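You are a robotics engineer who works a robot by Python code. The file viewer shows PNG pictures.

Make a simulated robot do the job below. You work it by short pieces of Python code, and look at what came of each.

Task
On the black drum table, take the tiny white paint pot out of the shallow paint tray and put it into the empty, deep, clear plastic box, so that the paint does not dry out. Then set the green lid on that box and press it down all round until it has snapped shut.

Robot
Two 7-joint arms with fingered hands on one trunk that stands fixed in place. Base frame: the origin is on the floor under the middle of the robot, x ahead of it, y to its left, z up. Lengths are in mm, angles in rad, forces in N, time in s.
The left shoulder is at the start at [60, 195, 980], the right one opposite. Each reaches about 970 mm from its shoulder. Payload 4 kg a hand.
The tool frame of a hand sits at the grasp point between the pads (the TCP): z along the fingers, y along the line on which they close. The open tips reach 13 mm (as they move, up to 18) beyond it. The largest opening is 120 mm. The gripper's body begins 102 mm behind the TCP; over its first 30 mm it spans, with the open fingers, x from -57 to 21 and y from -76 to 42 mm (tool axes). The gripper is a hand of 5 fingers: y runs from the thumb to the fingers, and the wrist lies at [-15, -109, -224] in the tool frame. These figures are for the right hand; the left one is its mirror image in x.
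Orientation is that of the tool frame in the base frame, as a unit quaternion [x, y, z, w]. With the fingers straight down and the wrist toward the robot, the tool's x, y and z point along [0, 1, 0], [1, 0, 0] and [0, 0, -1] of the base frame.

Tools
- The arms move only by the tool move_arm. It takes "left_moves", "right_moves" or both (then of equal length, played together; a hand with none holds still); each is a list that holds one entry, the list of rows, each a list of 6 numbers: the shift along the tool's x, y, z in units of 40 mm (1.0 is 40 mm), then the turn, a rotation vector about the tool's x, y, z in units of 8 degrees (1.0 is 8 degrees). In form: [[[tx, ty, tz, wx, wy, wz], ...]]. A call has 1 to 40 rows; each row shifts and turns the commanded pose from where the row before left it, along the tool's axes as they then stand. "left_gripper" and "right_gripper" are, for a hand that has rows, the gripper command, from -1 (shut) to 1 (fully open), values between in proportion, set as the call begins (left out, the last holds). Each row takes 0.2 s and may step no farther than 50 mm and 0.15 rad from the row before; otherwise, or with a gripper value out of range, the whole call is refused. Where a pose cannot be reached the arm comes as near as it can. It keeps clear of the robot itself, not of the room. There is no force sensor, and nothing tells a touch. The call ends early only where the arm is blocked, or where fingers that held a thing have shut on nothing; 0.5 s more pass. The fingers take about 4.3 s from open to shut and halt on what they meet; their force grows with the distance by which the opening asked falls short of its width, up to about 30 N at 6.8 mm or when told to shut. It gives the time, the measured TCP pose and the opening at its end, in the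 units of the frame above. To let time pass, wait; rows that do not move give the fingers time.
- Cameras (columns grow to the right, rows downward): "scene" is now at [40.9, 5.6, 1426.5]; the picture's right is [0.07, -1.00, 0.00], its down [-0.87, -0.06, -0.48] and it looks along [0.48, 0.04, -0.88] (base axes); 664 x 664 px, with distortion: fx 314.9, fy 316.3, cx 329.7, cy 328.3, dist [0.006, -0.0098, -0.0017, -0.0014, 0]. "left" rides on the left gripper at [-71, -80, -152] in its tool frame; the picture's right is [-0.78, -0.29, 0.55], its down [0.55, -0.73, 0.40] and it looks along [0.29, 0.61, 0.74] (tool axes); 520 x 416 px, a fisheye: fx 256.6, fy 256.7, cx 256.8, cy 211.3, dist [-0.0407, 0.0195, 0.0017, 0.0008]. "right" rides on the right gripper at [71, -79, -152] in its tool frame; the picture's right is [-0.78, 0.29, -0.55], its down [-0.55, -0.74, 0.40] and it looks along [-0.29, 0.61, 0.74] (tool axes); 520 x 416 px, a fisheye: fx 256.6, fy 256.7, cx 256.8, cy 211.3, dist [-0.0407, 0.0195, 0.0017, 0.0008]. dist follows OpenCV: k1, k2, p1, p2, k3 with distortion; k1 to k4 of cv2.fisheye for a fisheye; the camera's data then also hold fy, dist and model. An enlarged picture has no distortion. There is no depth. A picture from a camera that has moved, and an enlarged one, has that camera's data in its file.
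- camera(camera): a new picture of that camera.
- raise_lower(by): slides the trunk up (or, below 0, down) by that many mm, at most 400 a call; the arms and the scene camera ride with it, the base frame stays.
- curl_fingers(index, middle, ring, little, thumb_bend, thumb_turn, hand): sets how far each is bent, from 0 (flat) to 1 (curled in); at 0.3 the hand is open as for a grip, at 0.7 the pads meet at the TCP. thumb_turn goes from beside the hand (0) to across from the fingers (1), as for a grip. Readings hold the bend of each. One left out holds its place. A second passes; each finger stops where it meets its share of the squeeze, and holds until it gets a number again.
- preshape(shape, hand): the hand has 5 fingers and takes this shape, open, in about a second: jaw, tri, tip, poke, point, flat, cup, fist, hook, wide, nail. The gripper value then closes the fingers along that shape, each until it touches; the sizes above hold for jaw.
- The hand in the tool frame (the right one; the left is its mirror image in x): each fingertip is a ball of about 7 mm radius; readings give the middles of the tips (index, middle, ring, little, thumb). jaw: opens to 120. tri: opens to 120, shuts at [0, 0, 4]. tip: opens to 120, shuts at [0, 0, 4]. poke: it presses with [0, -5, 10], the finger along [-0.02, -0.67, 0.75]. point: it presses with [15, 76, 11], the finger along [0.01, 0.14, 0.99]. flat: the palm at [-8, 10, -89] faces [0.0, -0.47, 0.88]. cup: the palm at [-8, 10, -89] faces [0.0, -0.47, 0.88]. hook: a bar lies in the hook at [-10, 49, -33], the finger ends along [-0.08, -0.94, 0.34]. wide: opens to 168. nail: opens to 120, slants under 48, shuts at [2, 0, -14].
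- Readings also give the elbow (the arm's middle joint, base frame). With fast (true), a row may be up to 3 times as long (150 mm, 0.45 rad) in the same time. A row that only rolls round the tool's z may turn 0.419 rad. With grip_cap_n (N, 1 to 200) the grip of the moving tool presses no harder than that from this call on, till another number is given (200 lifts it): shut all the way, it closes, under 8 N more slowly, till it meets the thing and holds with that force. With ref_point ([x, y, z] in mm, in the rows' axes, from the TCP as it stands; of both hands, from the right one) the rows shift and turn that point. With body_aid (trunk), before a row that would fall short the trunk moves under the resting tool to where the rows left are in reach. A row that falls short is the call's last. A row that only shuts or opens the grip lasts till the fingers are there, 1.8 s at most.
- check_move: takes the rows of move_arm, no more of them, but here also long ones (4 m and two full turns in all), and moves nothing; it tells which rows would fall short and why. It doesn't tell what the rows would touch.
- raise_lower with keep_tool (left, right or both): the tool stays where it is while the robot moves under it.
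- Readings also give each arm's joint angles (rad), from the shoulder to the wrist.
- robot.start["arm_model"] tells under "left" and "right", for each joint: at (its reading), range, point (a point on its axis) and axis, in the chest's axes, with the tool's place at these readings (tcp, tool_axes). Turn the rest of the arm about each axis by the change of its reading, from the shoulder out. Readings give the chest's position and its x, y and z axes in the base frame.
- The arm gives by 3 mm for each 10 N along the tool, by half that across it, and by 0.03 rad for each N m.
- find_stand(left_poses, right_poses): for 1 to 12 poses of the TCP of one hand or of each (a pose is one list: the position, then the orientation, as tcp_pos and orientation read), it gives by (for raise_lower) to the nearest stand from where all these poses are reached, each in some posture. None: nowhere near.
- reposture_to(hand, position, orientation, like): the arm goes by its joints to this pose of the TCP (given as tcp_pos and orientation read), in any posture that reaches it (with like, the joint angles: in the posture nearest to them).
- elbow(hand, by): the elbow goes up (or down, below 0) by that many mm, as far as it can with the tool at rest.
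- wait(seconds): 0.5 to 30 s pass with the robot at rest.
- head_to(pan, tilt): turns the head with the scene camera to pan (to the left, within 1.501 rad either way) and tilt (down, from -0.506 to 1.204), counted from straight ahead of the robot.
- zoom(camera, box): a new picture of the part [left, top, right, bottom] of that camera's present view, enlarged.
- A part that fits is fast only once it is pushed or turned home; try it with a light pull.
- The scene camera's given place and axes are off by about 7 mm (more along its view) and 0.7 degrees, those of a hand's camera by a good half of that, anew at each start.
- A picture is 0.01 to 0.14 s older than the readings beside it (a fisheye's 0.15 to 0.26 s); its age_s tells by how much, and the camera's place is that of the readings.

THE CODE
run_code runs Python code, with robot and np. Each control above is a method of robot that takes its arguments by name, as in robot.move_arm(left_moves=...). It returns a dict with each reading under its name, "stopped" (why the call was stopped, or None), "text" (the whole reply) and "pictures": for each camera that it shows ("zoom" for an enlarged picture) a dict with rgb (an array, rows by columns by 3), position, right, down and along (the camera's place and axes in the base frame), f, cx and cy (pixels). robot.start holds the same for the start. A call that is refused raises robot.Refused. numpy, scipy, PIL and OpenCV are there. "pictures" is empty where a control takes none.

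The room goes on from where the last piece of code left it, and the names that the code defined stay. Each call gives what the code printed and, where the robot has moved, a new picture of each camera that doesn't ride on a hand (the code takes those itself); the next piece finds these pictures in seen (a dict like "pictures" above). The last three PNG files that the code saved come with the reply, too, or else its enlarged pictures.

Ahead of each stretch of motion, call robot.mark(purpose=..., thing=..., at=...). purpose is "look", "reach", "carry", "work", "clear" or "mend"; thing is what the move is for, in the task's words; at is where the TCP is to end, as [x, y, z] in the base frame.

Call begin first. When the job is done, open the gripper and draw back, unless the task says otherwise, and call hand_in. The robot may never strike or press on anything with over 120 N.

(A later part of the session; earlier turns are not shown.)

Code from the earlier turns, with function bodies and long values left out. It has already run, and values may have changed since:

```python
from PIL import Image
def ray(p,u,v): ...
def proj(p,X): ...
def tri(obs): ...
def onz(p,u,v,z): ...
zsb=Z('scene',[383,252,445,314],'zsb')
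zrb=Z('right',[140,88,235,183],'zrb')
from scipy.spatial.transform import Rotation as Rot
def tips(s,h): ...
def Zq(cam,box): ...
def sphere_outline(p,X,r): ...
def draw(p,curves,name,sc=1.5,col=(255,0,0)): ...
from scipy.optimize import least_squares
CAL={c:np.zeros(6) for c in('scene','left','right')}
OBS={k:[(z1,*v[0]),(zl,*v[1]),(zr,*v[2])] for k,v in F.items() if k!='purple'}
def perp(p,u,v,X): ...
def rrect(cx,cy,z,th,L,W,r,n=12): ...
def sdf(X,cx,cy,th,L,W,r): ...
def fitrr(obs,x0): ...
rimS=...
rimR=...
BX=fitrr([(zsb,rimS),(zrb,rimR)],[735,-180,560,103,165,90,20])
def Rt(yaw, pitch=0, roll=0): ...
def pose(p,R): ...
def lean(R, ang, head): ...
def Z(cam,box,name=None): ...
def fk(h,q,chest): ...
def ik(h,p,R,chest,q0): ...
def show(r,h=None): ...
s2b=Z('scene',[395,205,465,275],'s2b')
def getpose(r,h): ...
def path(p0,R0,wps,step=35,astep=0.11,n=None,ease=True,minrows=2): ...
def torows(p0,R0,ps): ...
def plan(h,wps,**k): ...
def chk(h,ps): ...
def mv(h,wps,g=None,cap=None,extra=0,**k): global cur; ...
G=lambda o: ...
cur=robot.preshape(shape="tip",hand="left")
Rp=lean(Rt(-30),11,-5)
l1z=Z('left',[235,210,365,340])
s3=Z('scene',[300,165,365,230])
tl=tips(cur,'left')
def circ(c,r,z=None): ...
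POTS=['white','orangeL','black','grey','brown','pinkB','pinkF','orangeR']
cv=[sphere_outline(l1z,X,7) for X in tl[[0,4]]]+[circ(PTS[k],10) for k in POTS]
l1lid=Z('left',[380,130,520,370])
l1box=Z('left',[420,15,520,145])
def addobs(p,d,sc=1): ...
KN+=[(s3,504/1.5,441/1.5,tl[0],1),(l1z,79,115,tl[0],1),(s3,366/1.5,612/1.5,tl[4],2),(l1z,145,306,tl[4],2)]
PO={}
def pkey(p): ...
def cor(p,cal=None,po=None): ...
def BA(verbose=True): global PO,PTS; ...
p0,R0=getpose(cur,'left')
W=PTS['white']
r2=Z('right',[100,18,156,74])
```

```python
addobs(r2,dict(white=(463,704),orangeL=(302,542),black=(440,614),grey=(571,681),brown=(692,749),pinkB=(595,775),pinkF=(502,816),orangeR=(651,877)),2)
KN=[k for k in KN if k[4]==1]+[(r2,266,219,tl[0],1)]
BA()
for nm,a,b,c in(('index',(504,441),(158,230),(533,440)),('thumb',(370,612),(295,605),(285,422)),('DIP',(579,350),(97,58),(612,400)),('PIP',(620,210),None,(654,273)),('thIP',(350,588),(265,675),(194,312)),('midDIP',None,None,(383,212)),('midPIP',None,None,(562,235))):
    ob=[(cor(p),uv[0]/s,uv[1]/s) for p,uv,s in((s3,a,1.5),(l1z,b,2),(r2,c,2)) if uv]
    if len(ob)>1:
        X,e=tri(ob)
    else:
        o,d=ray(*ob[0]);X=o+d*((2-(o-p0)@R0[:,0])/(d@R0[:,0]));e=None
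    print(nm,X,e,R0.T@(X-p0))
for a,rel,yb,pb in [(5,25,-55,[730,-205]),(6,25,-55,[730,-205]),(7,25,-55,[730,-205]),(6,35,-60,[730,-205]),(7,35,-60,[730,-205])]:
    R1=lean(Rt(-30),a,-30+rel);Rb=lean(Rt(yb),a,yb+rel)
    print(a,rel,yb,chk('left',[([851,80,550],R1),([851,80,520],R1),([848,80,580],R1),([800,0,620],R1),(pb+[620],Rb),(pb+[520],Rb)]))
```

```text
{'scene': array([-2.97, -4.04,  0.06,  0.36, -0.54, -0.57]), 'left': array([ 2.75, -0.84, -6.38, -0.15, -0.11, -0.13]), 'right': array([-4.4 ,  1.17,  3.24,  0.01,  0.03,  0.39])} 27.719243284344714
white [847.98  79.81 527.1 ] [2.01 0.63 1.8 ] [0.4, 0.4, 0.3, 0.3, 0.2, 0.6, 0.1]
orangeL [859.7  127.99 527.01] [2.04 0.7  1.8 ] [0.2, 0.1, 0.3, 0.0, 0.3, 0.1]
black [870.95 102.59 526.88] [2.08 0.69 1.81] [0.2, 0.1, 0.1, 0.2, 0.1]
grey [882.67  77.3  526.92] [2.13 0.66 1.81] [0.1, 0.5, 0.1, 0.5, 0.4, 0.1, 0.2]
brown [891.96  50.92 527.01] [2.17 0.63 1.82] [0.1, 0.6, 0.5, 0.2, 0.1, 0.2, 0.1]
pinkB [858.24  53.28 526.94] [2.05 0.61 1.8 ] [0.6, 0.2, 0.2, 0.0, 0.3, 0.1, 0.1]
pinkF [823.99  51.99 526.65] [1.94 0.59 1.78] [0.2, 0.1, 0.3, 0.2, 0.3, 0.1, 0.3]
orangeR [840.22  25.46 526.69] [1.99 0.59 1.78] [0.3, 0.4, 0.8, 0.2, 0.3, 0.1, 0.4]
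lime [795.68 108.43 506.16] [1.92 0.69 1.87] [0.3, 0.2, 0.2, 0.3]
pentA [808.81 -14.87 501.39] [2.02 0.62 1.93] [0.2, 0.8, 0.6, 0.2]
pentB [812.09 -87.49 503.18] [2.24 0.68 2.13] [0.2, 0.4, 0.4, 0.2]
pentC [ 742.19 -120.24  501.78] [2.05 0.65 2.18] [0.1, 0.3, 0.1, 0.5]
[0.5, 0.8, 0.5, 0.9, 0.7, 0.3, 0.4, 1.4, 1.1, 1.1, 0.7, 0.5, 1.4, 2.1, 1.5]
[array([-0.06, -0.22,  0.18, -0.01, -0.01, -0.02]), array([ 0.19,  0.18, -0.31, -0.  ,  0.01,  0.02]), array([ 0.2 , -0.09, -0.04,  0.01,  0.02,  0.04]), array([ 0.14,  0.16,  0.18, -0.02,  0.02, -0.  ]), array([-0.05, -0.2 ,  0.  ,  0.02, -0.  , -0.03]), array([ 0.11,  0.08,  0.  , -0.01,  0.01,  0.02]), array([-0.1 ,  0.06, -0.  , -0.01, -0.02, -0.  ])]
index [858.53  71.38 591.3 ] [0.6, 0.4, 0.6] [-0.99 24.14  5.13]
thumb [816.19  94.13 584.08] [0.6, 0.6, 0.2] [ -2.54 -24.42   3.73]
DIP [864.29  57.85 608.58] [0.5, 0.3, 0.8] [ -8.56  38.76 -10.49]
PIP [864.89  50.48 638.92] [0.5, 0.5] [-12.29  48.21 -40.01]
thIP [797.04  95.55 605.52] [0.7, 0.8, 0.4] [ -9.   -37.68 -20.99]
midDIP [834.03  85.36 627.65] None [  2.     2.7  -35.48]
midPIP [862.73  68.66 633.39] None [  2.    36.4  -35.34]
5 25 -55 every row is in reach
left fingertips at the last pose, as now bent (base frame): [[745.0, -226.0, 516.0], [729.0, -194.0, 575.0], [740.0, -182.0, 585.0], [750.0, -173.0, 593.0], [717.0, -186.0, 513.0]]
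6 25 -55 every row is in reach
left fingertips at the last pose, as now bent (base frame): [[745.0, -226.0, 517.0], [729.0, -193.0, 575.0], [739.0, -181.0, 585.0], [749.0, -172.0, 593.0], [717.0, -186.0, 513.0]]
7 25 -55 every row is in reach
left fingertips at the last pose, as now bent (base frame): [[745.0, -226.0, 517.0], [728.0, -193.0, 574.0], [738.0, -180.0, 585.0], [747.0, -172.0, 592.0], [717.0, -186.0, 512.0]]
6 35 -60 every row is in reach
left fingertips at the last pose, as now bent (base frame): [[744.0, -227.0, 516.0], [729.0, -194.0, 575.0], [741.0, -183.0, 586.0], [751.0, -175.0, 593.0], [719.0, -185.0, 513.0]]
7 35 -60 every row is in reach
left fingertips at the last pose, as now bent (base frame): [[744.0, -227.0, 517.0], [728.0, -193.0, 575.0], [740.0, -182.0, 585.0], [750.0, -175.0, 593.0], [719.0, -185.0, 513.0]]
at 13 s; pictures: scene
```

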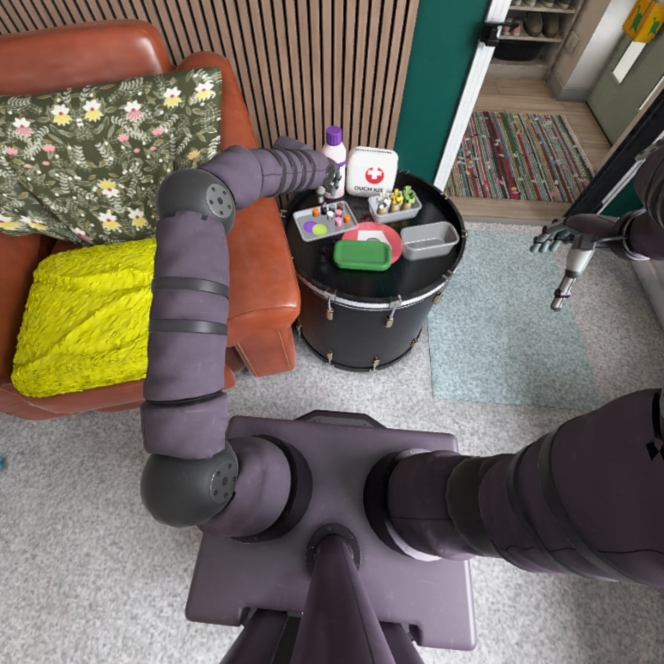

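```python
Rg=lean(Rt(-31),6,-1)
W=PTS['white'].copy()
pg=np.array([W[0],W[1],W[2]-8])-Rg@np.array([-0.5,-0.3,4]);print(pg)
robot.mark(purpose="reach",thing="white paint pot",at=[float(v) for v in pg])
mv('left',[(pg+[0,0,20],Rg)],g=G(28),step=15)
def views(tag=''):
    global la,sa,ra,tl
    la=Z('left',[225,220,325,320]);sa=Z('scene',[305,185,355,235]);ra=Z('right',[105,30,147,72])
    tl=tips(cur,'left');print(tl[[0,4]])
    for p,n,s in((la,'a',2),(sa,'b',1.5),(ra,'c',2)):
        draw(cor(p),[sphere_outline(p,X,7) for X in tl[[0,4]]]+[circ(PTS['white'],10.7,PTS['white'][2]-2)],n,s)
views()
```

```text
[848.07  80.09 523.13]
6 rows
t 15.1 stopped None chest [1.1, -0.0, 780.5]
{'left_tcp_pos': [848.7, 78.7, 543.3], 'left_orientation': [0.871, 0.488, 0.046, 0.024], 'left_opening': 26.1, 'left_shape': 'tip', 'left_bend': [0.61, 0.93, 0.95, 0.96, 0.61, 1.0], 'left_fingertips': [[-0.6, 20.7, 4.1], [8.4, -7.3, -56.5], [24.3, -10.3, -66.0], [37.3, -10.8, -73.8], [0.7, -21.9, 4.6]], 'left_joint angles': [-0.01, 1.194, 0.286, 0.951, -0.632, 0.422, -0.152], 'left_elbow': [399.7, 216.0, 876.1], "left joints allow a turn about the tool's z of": [0.349, -1.396]}
[[866.37  67.39 540.98]
 [830.96  90.75 536.86]]
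at 15 s; pictures: scene, a.png, b.png, c.png
```

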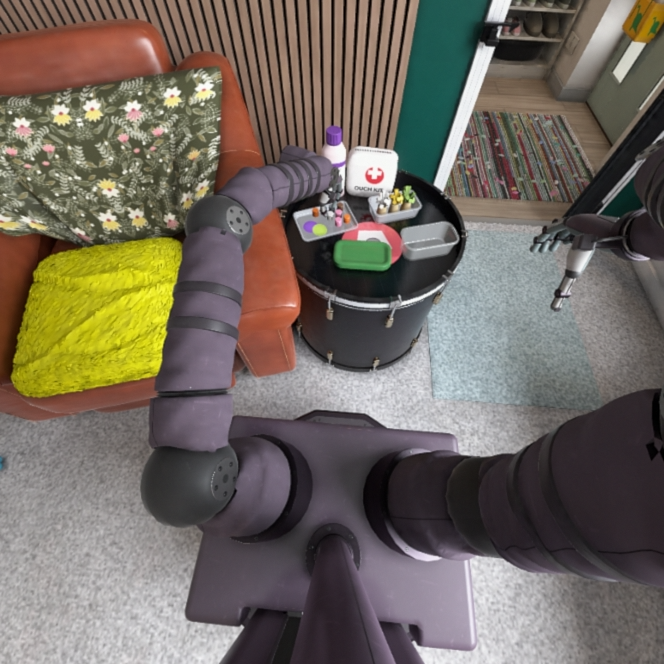

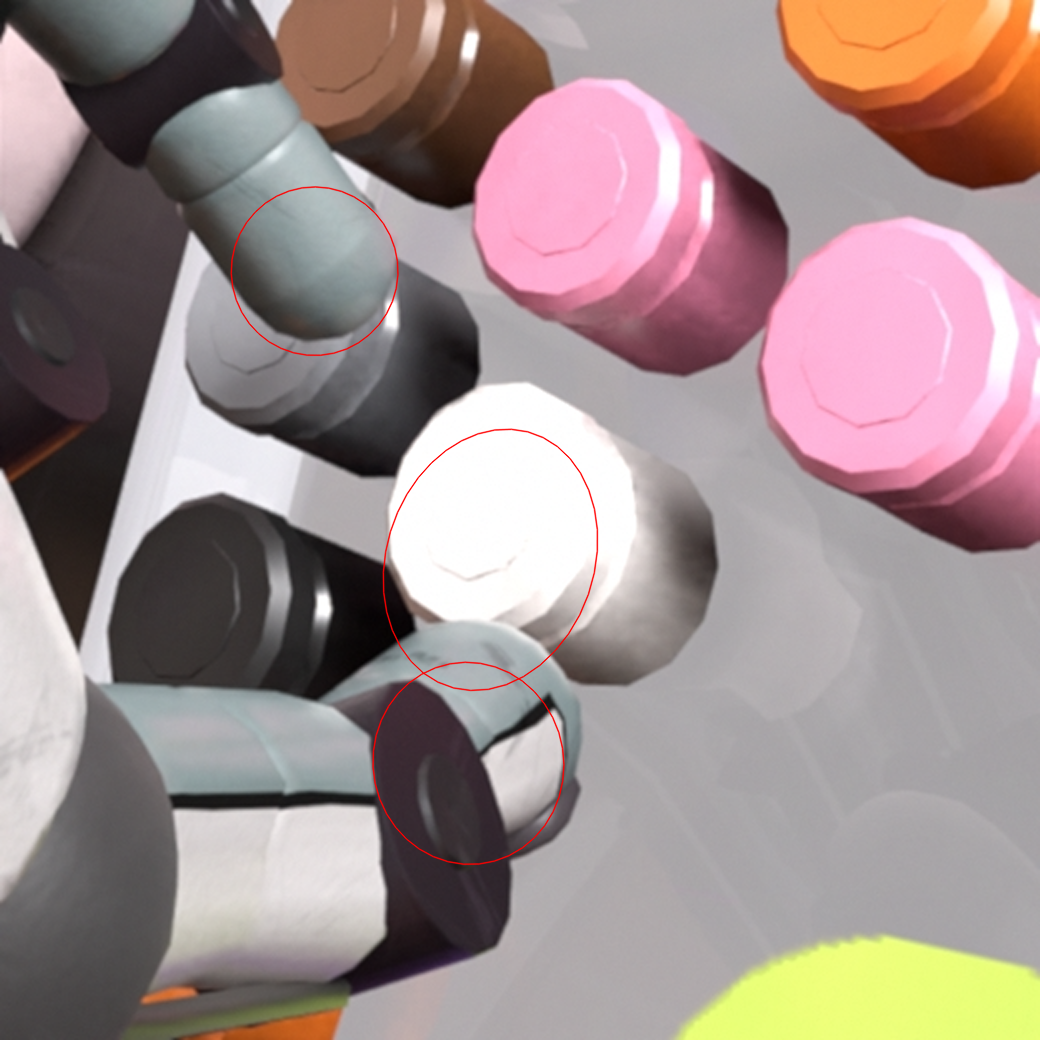

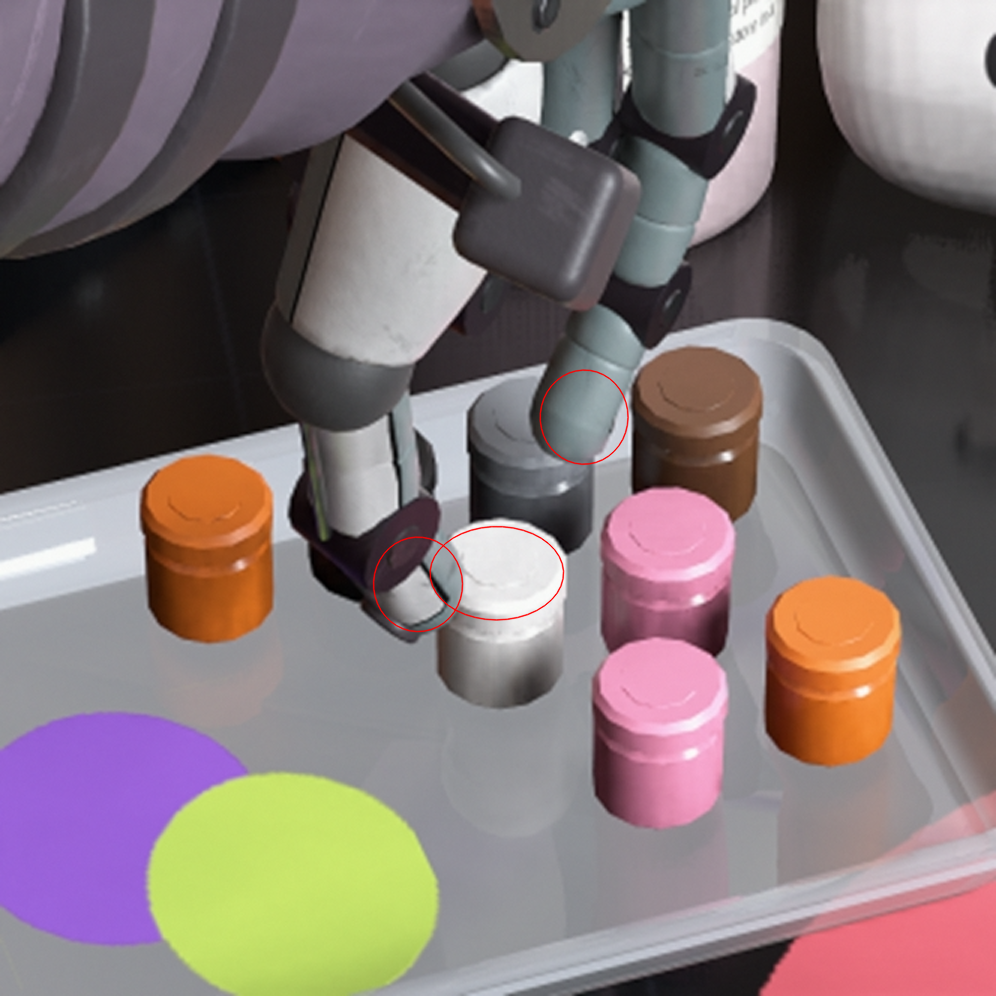

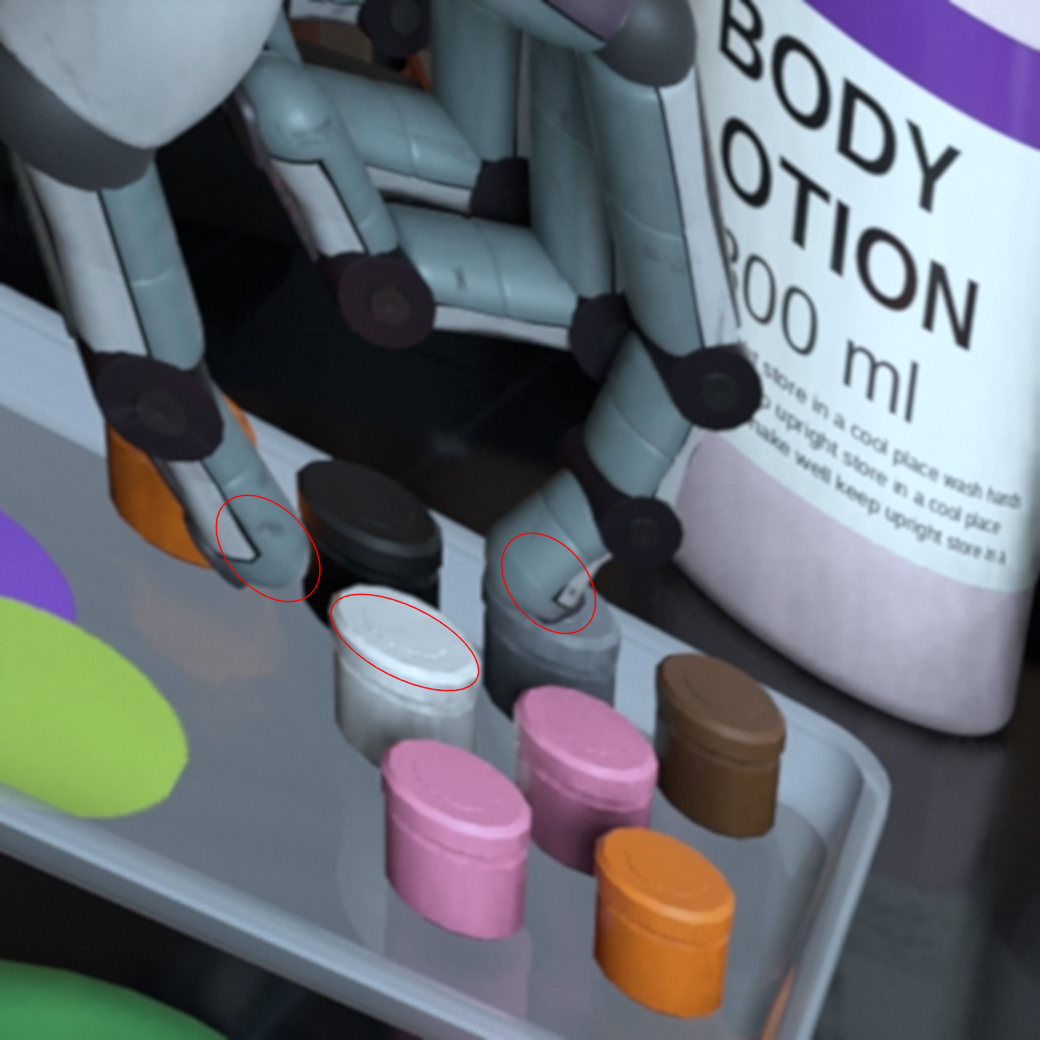

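```python
addobs(la,dict(white=(487,500),black=(186,604),brown=(343,28),pinkB=(567,189),pinkF=(878,346)),2)
addobs(sa,dict(white=(499,561),orangeL=(206,495),brown=(698,384),pinkB=(668,528),pinkF=(659,679),orangeR=(833,617)),1.5)
addobs(ra,dict(white=(404,628),black=(369,501),brown=(721,691),pinkB=(585,726),pinkF=(455,780),orangeR=(664,866)),2)
KN+=[(la,157,129,tl[0],1)]
BA()
p0,R0=getpose(cur,'left');W=PTS['white'].copy()
for nm,a,b,c in(('index',(573,422),(314,258),(532,572)),('thumb',(420,588),(485,715),(262,540))):
    ob=[(cor(p),uv[0]/s,uv[1]/s) for p,uv,s in((sa,a,1.5),(la,b,2),(ra,c,2)) if uv]
    X,e=tri(ob);print(nm,X,e,R0.T@(X-p0),'rel pot',Rt(-31).T@(X-W),{k:round(float(np.hypot(*(X-PTS[k])[:2])),1) for k in POTS})
```

```text
{'scene': array([-4.77, -4.  , -0.08,  0.37, -0.41, -0.55]), 'left': array([ 2.55, -0.13, -7.7 , -0.1 , -0.09, -0.17]), 'right': array([-4.73,  1.22,  3.13,  0.01,  0.11,  0.4 ])} 40.97417847424718
white [847.81  78.85 527.49] [1.84 0.56 1.67] [0.2, 0.5, 0.5, 0.1, 0.5, 0.5, 0.2, 0.6, 0.1, 0.3]
orangeL [859.54 127.24 527.32] [1.88 0.64 1.68] [0.2, 0.1, 0.3, 0.0, 0.2, 0.1, 0.1]
black [870.81 101.77 527.25] [1.91 0.62 1.68] [0.3, 0.1, 0.2, 0.2, 0.0, 0.1, 0.1]
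grey [882.42  76.55 527.38] [1.95 0.59 1.69] [0.1, 0.5, 0.1, 0.5, 0.4, 0.1, 0.2]
brown [891.8   50.14 527.46] [1.98 0.56 1.68] [0.2, 0.7, 0.5, 0.2, 0.1, 0.2, 0.0, 0.2, 0.1, 0.3]
pinkB [857.88  52.6  527.39] [1.87 0.54 1.67] [0.6, 0.2, 0.2, 0.1, 0.3, 0.1, 0.1, 0.3, 0.1, 0.1]
pinkF [823.55  51.31 527.32] [1.77 0.53 1.65] [0.2, 0.1, 0.3, 0.1, 0.3, 0.1, 0.1, 0.0, 0.1, 0.3]
orangeR [839.72  24.76 527.42] [1.83 0.53 1.66] [0.3, 0.4, 0.9, 0.2, 0.2, 0.1, 0.3, 0.1, 0.3]
lime [795.46 107.68 506.54] [1.78 0.63 1.76] [0.3, 0.3, 0.2, 0.3]
pentA [808.35 -15.61 502.09] [1.86 0.57 1.8 ] [0.2, 0.8, 0.6, 0.2]
pentB [811.55 -88.16 504.01] [2.09 0.63 2.01] [0.3, 0.4, 0.4, 0.2]
pentC [ 741.72 -120.81  502.6 ] [1.93 0.61 2.06] [0.1, 0.3, 0.1, 0.5]
[0.3, 0.8, 0.2, 0.6, 0.5, 0.2, 0.3, 1.4, 1.1, 1.6, 1.2, 1.0, 1.9, 2.5, 1.9, 1.6]
[array([-0.06, -0.21,  0.24, -0.01, -0.02, -0.02]), array([ 0.4 , -0.91,  0.  ,  0.05,  0.01,  0.01]), array([-0.44,  1.55, -0.43, -0.06, -0.01,  0.01]), array([ 0.17,  0.16,  0.18, -0.02,  0.02,  0.  ]), array([ 0.15, -0.13, -0.11,  0.02,  0.02,  0.04]), array([ 0.1 ,  0.1 ,  0.13, -0.01,  0.01, -0.  ]), array([-0.02, -0.21,  0.  ,  0.03,  0.01, -0.03]), array([ 0.03,  0.09, -0.  , -0.01,  0.  ,  0.02]), array([-0.08,  0.05, -0.  , -0.01, -0.01, -0.  ]), array([ 0.  ,  0.01,  0.  , -0.  , -0.  , -0.  ])]
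index [865.99  68.75 540.69] [0.5, 0.3, 0.2] [ 0.35 19.64  4.36] rel pot [  0.71  20.79 -13.2 ] {'white': 20.8, 'orangeL': 58.8, 'black': 33.4, 'grey': 18.2, 'brown': 31.8, 'pinkB': 18.1, 'pinkF': 45.9, 'orangeR': 51.2}
thumb [829.8   89.65 537.77] [0.5, 0.0, 0.5] [ -0.79 -22.24   3.58] rel pot [ -0.02 -21.   -10.28] {'white': 21.0, 'orangeL': 47.9, 'black': 42.8, 'grey': 54.2, 'brown': 73.5, 'pinkB': 46.5, 'pinkF': 38.9, 'orangeR': 65.6}
at 15 s; pictures: none, as the robot has not moved
```

```python
def rel(h,d,**k):
    p0,R0=getpose(cur,h);return mv(h,[(p0+np.array(d,float),R0)],**k)
def grip(h,g,cap=None,n=1):
    global cur
    kw={h+'_moves':[[[0.]*6]*n],h+'_gripper':g}
    if cap is not None: kw['grip_cap_n']=cap
    cur=robot.move_arm(**kw);show(cur,h)
rel('left',[0,0,-20],step=8)
if cur['stopped'] is None:
    grip('left',-1,cap=8)
views()
```

```text
5 rows
t 16.5 stopped None chest [1.1, -0.0, 780.5]
{'left_tcp_pos': [850.4, 78.1, 522.3], 'left_orientation': [0.87, 0.49, 0.047, 0.024], 'left_opening': 26.1, 'left_shape': 'tip', 'left_bend': [0.61, 0.93, 0.95, 0.96, 0.61, 1.0], 'left_fingertips': [[-0.6, 20.7, 4.1], [8.4, -7.3, -56.5], [24.3, -10.3, -66.0], [37.3, -10.8, -73.8], [0.7, -21.9, 4.6]], 'left_joint angles': [-0.005, 1.223, 0.274, 0.948, -0.634, 0.393, -0.15], 'left_elbow': [403.1, 215.4, 867.1], "left joints allow a turn about the tool's z of": [0.349, -1.396]}
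t 18.0 stopped None chest [1.1, -0.0, 780.5]
{'left_tcp_pos': [850.4, 77.9, 522.2], 'left_orientation': [0.871, 0.488, 0.047, 0.025], 'left_opening': 16.6, 'left_shape': 'tip', 'left_bend': [0.65, 0.98, 1.0, 1.0, 0.65, 1.0], 'left_fingertips': [[0.0, 15.1, 5.1], [7.2, -6.4, -66.5], [23.5, -9.2, -75.1], [37.0, -8.5, -80.6], [-0.2, -15.8, 3.9]], 'left_joint angles': [-0.007, 1.223, 0.274, 0.948, -0.634, 0.391, -0.15], 'left_elbow': [403.1, 215.4, 867.1], "left joints allow a turn about the tool's z of": [0.349, -1.396]}
[[863.75  70.03 518.48]
 [837.31  85.99 516.9 ]]
at 18 s; pictures: scene, a.png, b.png, c.png
```

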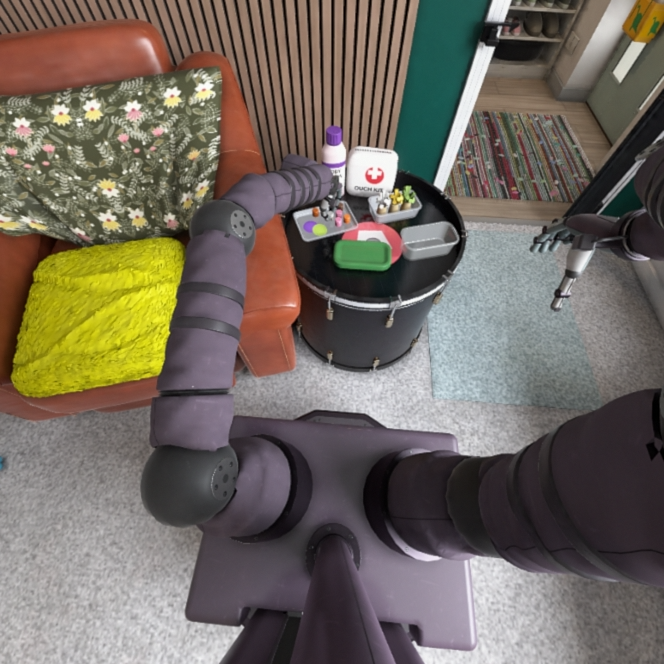

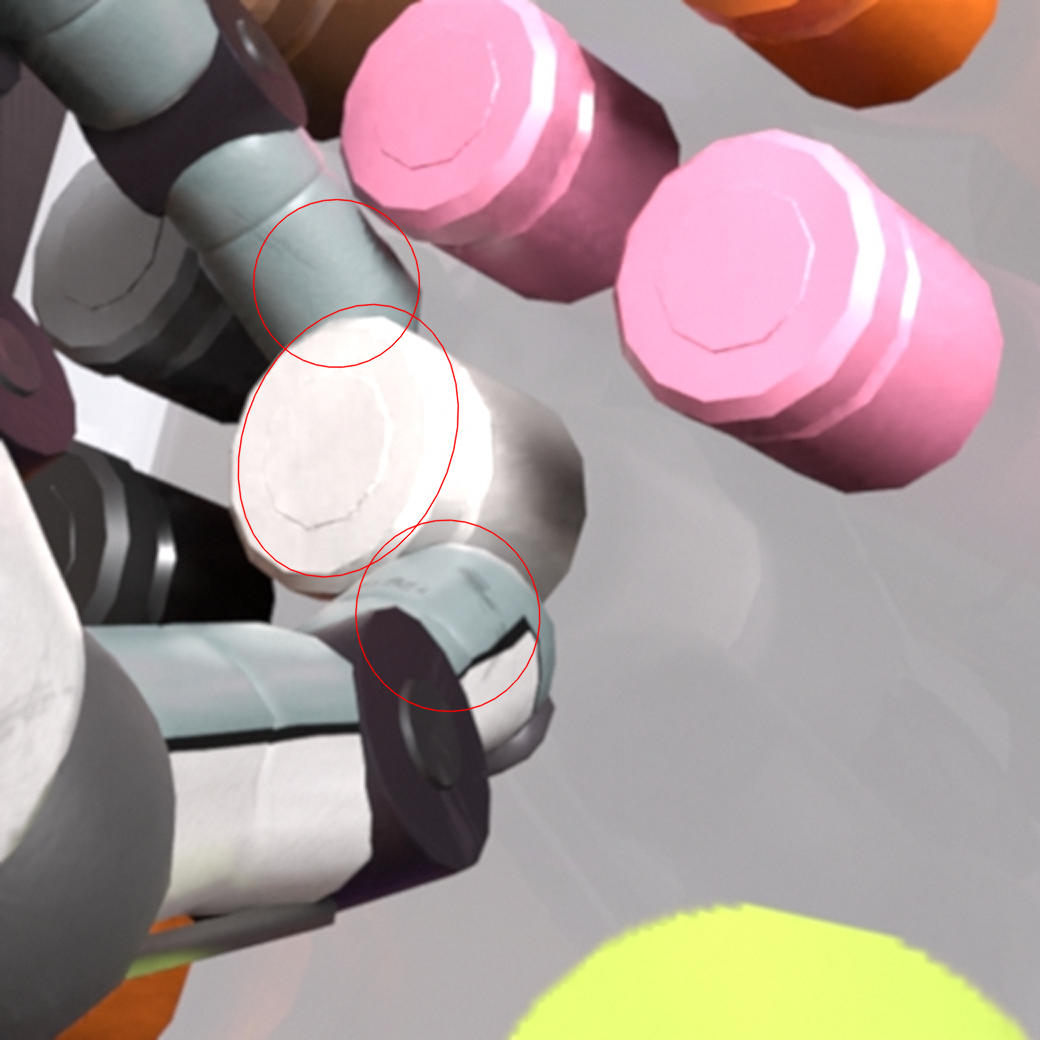

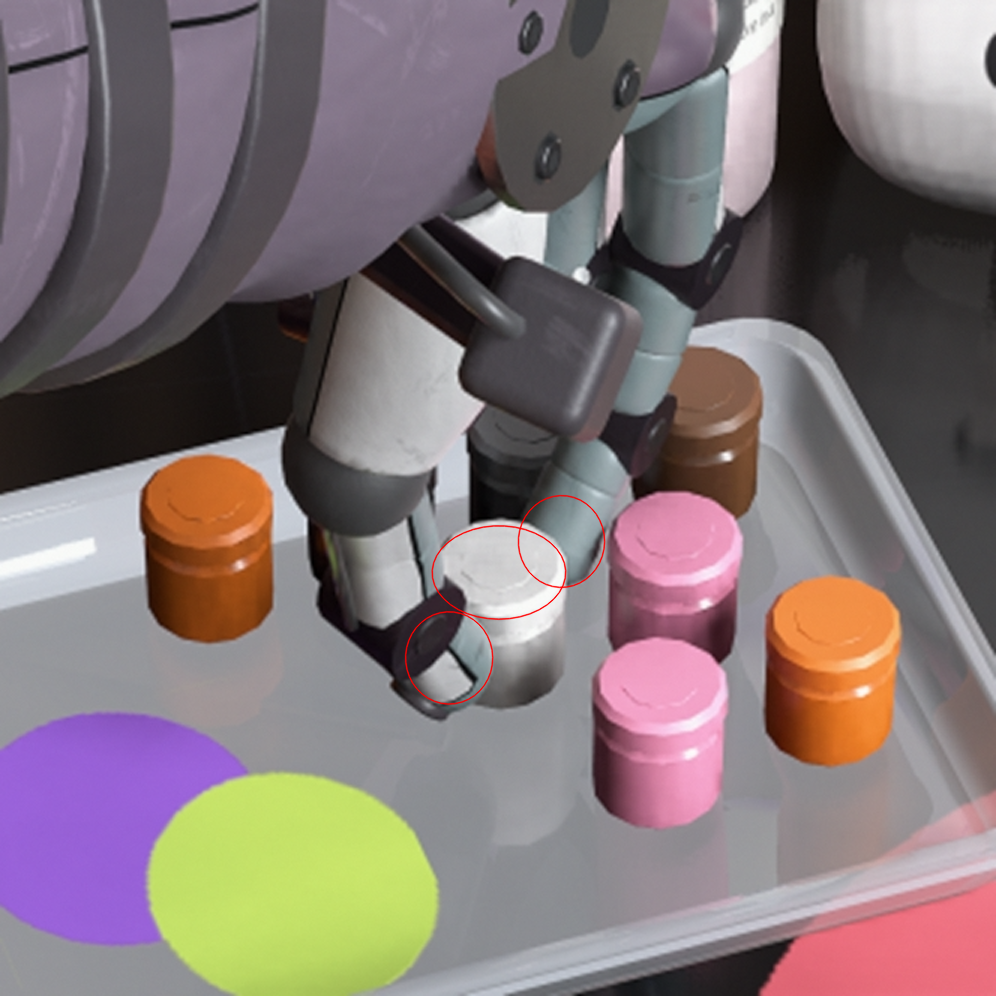

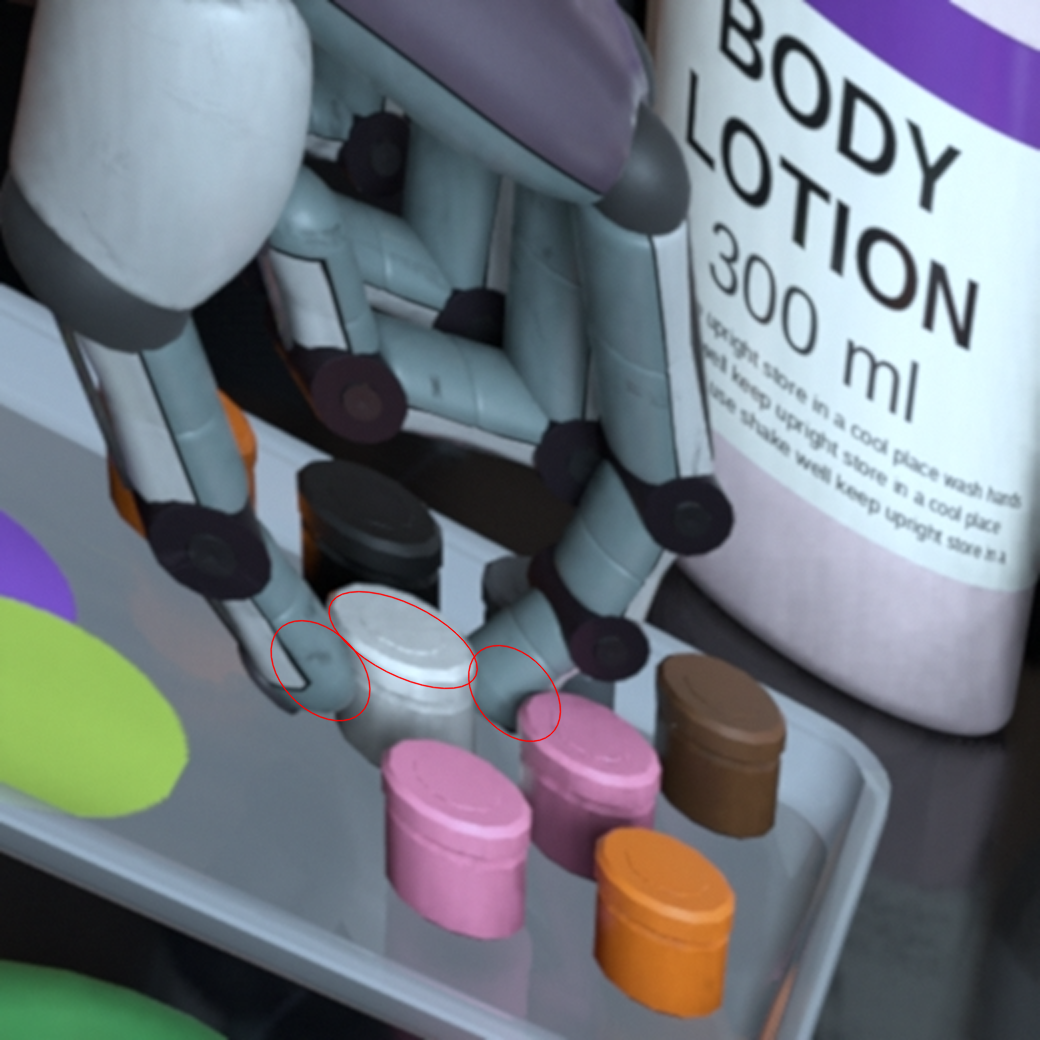

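```python
rimS2=[(53,265),(65,235),(100,214),(280,184),(445,158),(490,161),(535,187),(575,247),(607,310),(601,345),(570,372),(380,404),(195,435),(145,428),(105,398),(75,330)]
BX=fitrr([(zsb,rimS),(zrb,rimR),(s2b,rimS2)],BX)
draw(cor(l1box),[rrect(*BX)],'a',2)
pGr,RGr=getpose(cur,'left')
Rz=lambda a:Rot.from_euler('z',a,degrees=True).as_matrix()
ax_c=np.array([np.cos(np.radians(BX[3]-90)),np.sin(np.radians(BX[3]-90)),0]);ax_l=np.array([np.cos(np.radians(BX[3])),np.sin(np.radians(BX[3])),0])
pb=np.array([BX[0],BX[1],522])-11*ax_c+6*ax_l;Rb=Rz(-29)@RGr;print(pb)
wps=[(pGr+[0,0,35],RGr,12),(pGr+[-15,-15,80],Rz(-3)@RGr,25),([775,-50,640],Rz(-15)@RGr),(pb+[0,0,85],Rb)]
rows=plan('left',wps+[(pb,Rb)],step=30)
print(len(rows),robot.check_move(left_moves=[rows])['text'])
```

```text
[ 744.61 -220.12  559.13  107.32  162.85   93.14   26.77] 0.6171859634621751
[ 732.32 -217.67  522.  ]
21 every row is in reach
left fingertips at the last pose, as now bent (base frame): [[741.0, -231.0, 520.0], [731.0, -204.0, 589.0], [743.0, -194.0, 599.0], [753.0, -187.0, 606.0], [726.0, -204.0, 518.0]]
at 18 s; pictures: scene, a.png
```

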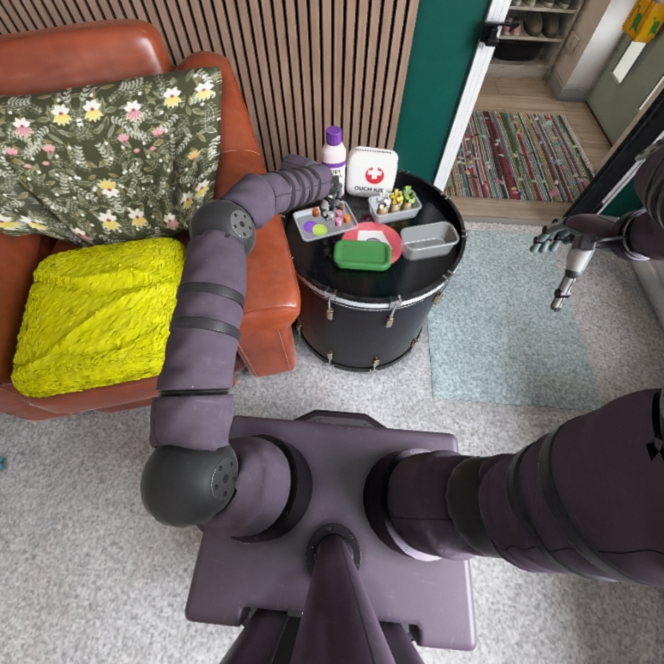

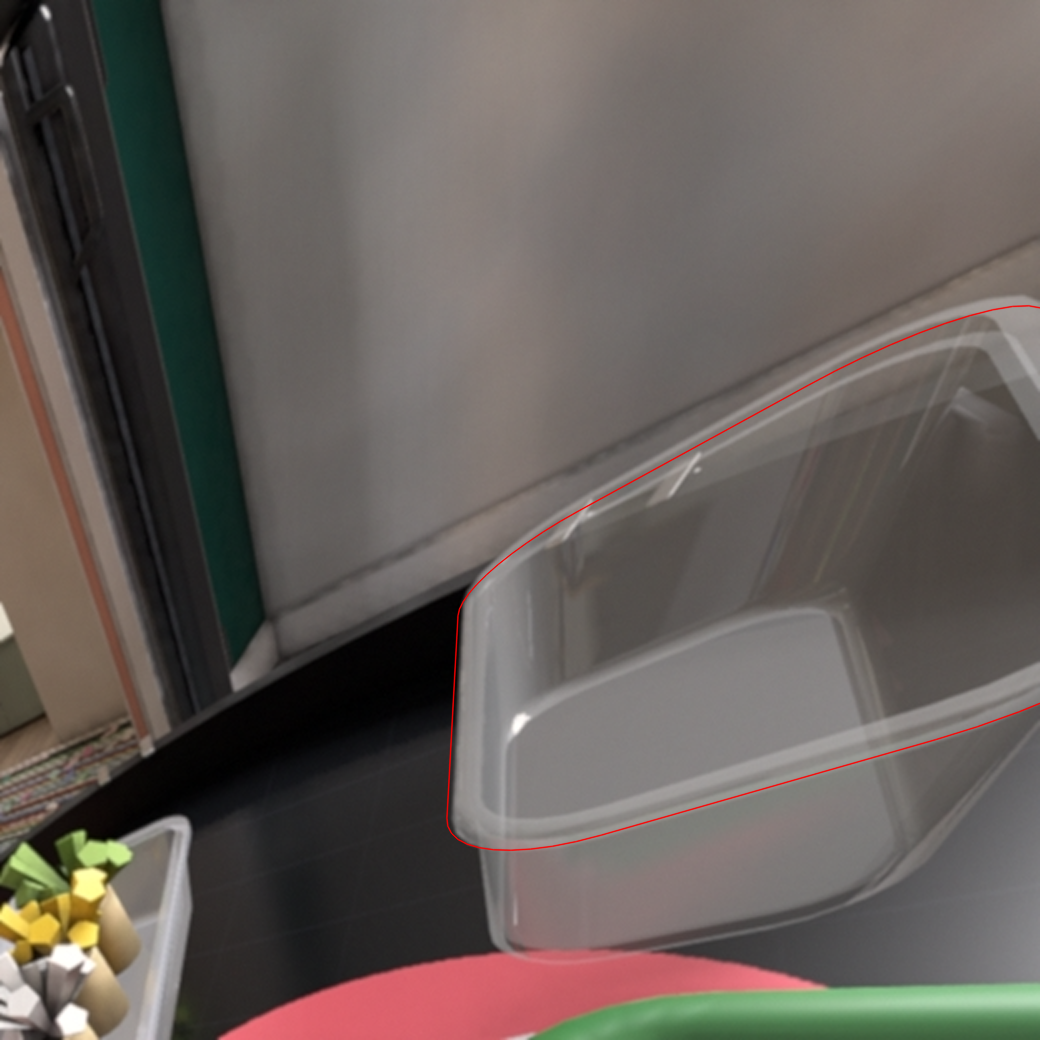

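```python
robot.mark(purpose="carry",thing="white paint pot",at=[float(v) for v in pb])
wps=[(pGr+[0,0,35],RGr,12),(pGr+[-15,-15,80],Rz(-3)@RGr,25),([775,-60,635],Rz(-16)@RGr),(pb+[0,0,68],Rb)]
mv('left',wps,step=30)
l3=Z('left',[170,120,430,380]);s4=Z('scene',[385,190,470,275]);r4=robot.camera(camera='right')['pictures']['right']
draw(cor(l3),[rrect(*BX)],'a',2);draw(cor(s4),[rrect(*BX)],'b',1.5)
Image.fromarray(r4['rgb']).resize((1040,832),Image.LANCZOS).save('c.png')
```

```text
18 rows
t 22.2 stopped None chest [0.9, -0.5, 780.5]
{'left_tcp_pos': [733.6, -219.0, 591.4], 'left_orientation': [0.964, 0.259, 0.039, 0.039], 'left_opening': 16.5, 'left_shape': 'tip', 'left_bend': [0.65, 1.0, 1.0, 1.0, 0.65, 1.0], 'left_fingertips': [[0.0, 15.1, 5.1], [8.7, -4.8, -70.1], [25.2, -6.2, -79.2], [37.6, -7.6, -84.0], [-0.2, -15.8, 3.9]], 'left_joint angles': [-0.328, 1.258, 0.452, 0.972, -0.637, 0.529, -0.281], 'left_elbow': [380.7, 101.1, 894.2], "left joints allow a turn about the tool's z of": [0.349, -1.571]}
at 22 s; pictures: scene, a.png, b.png, c.png
```

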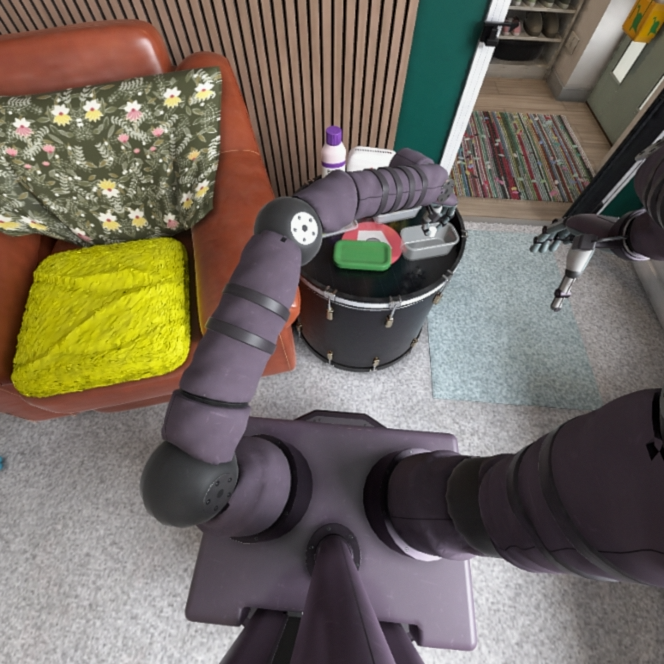

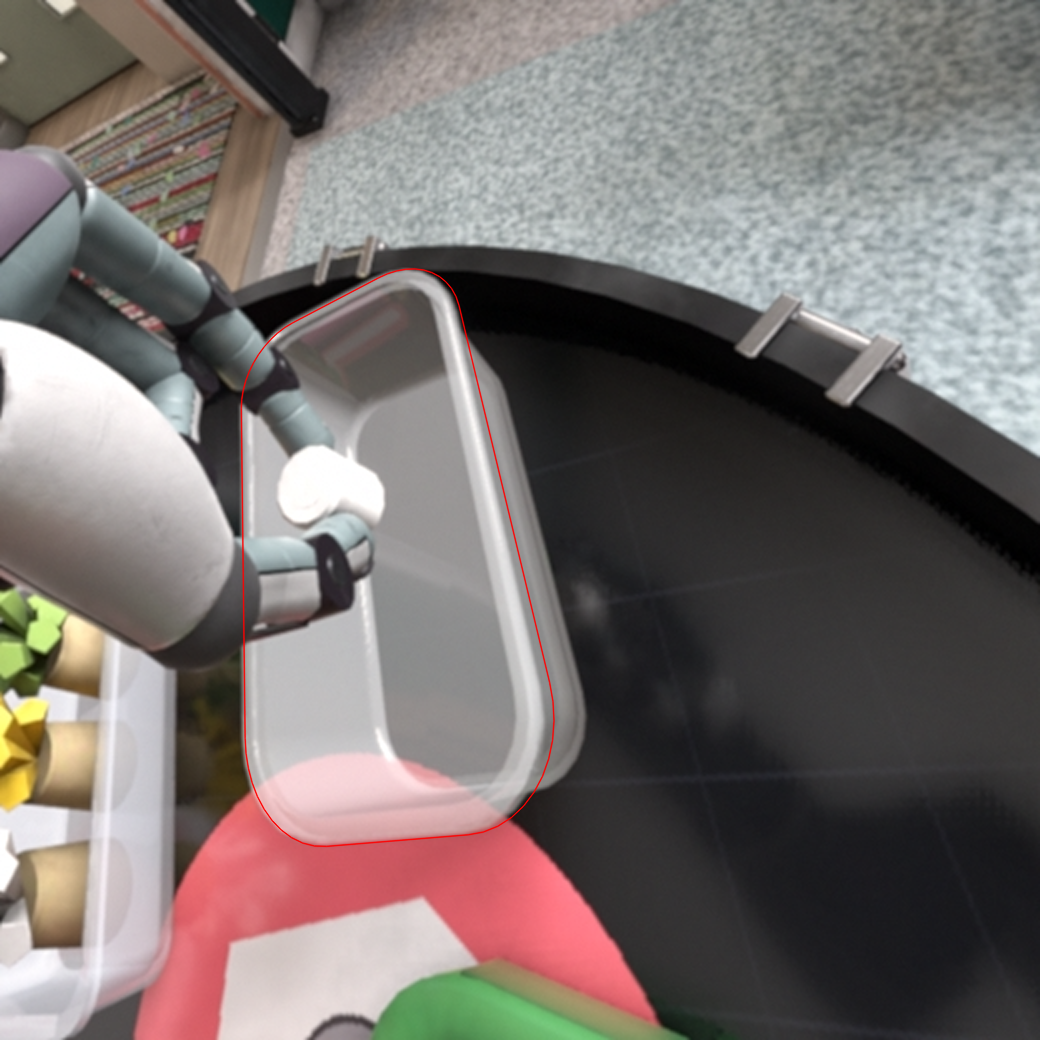

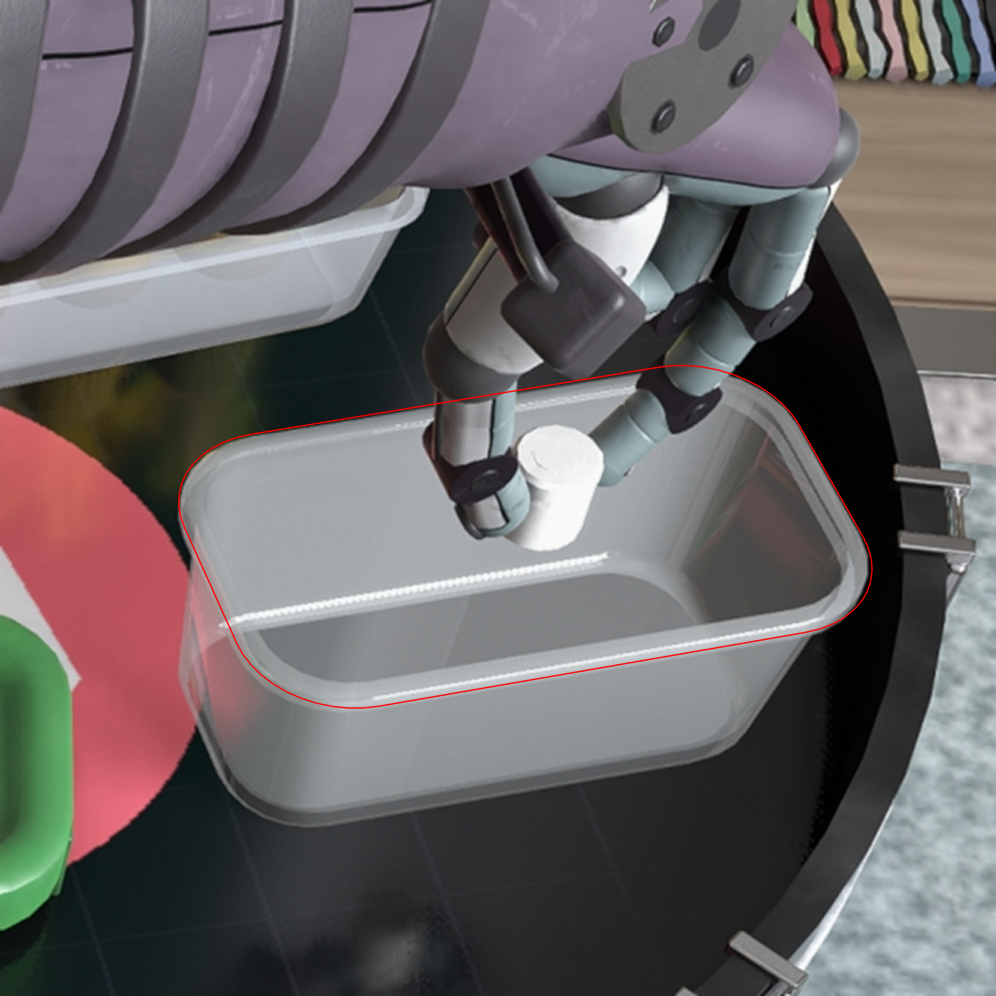

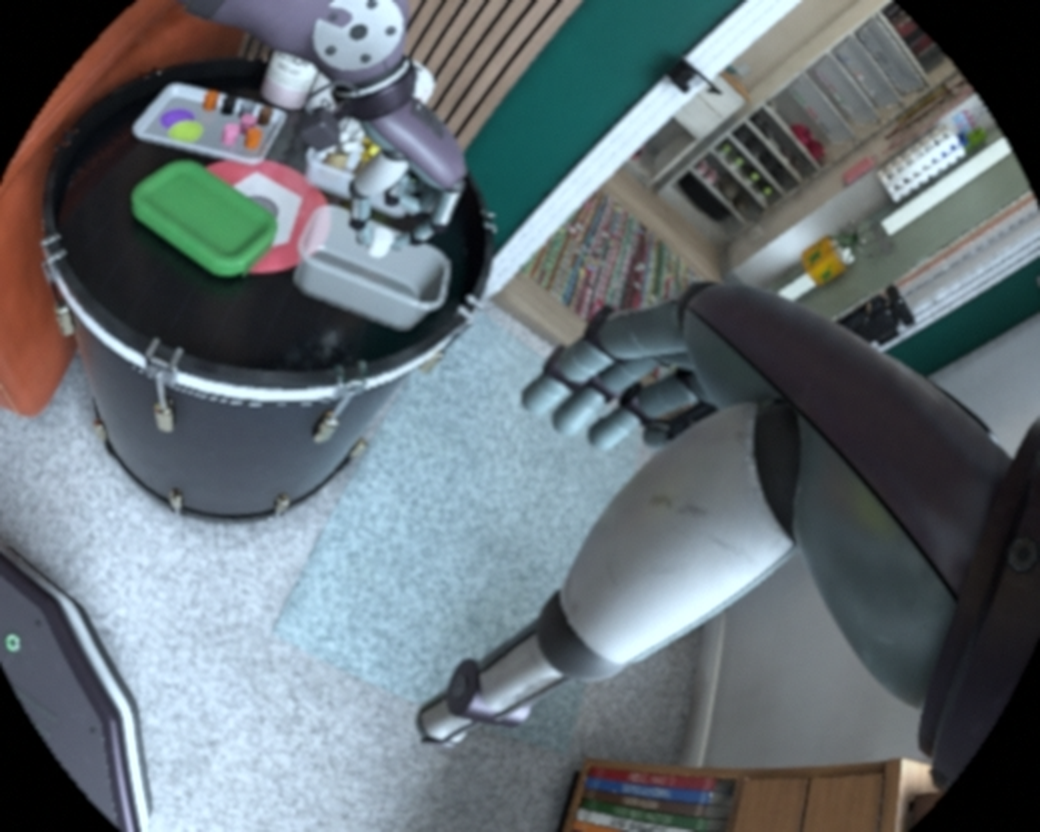

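```python
l3a=Z('left',[225,165,325,265]);l3b=Z('left',[225,255,335,365]);l3c=Z('left',[215,300,415,416])
r4z=Z('right',[140,80,235,175])
draw(cor(l3a),[],'a',2);draw(cor(l3b),[],'b',2);draw(cor(r4z),[],'c',2);
addobs(l3,dict(pentB=(231,943),pentC=(423,897)),2)
print(tri([(cor(p),u,v) for p,u,v in OBS['pentB']]),tri([(cor(p),u,v) for p,u,v in OBS['pentC']]))
```

```text
(array([811.9 , -88.2 , 503.68]), [0.2, 0.4, 0.5, 0.3, 0.4]) (array([ 742.24, -120.77,  502.12]), [0.1, 0.3, 0.1, 0.6, 0.5])
at 22 s; pictures: a.png, b.png, c.png
```

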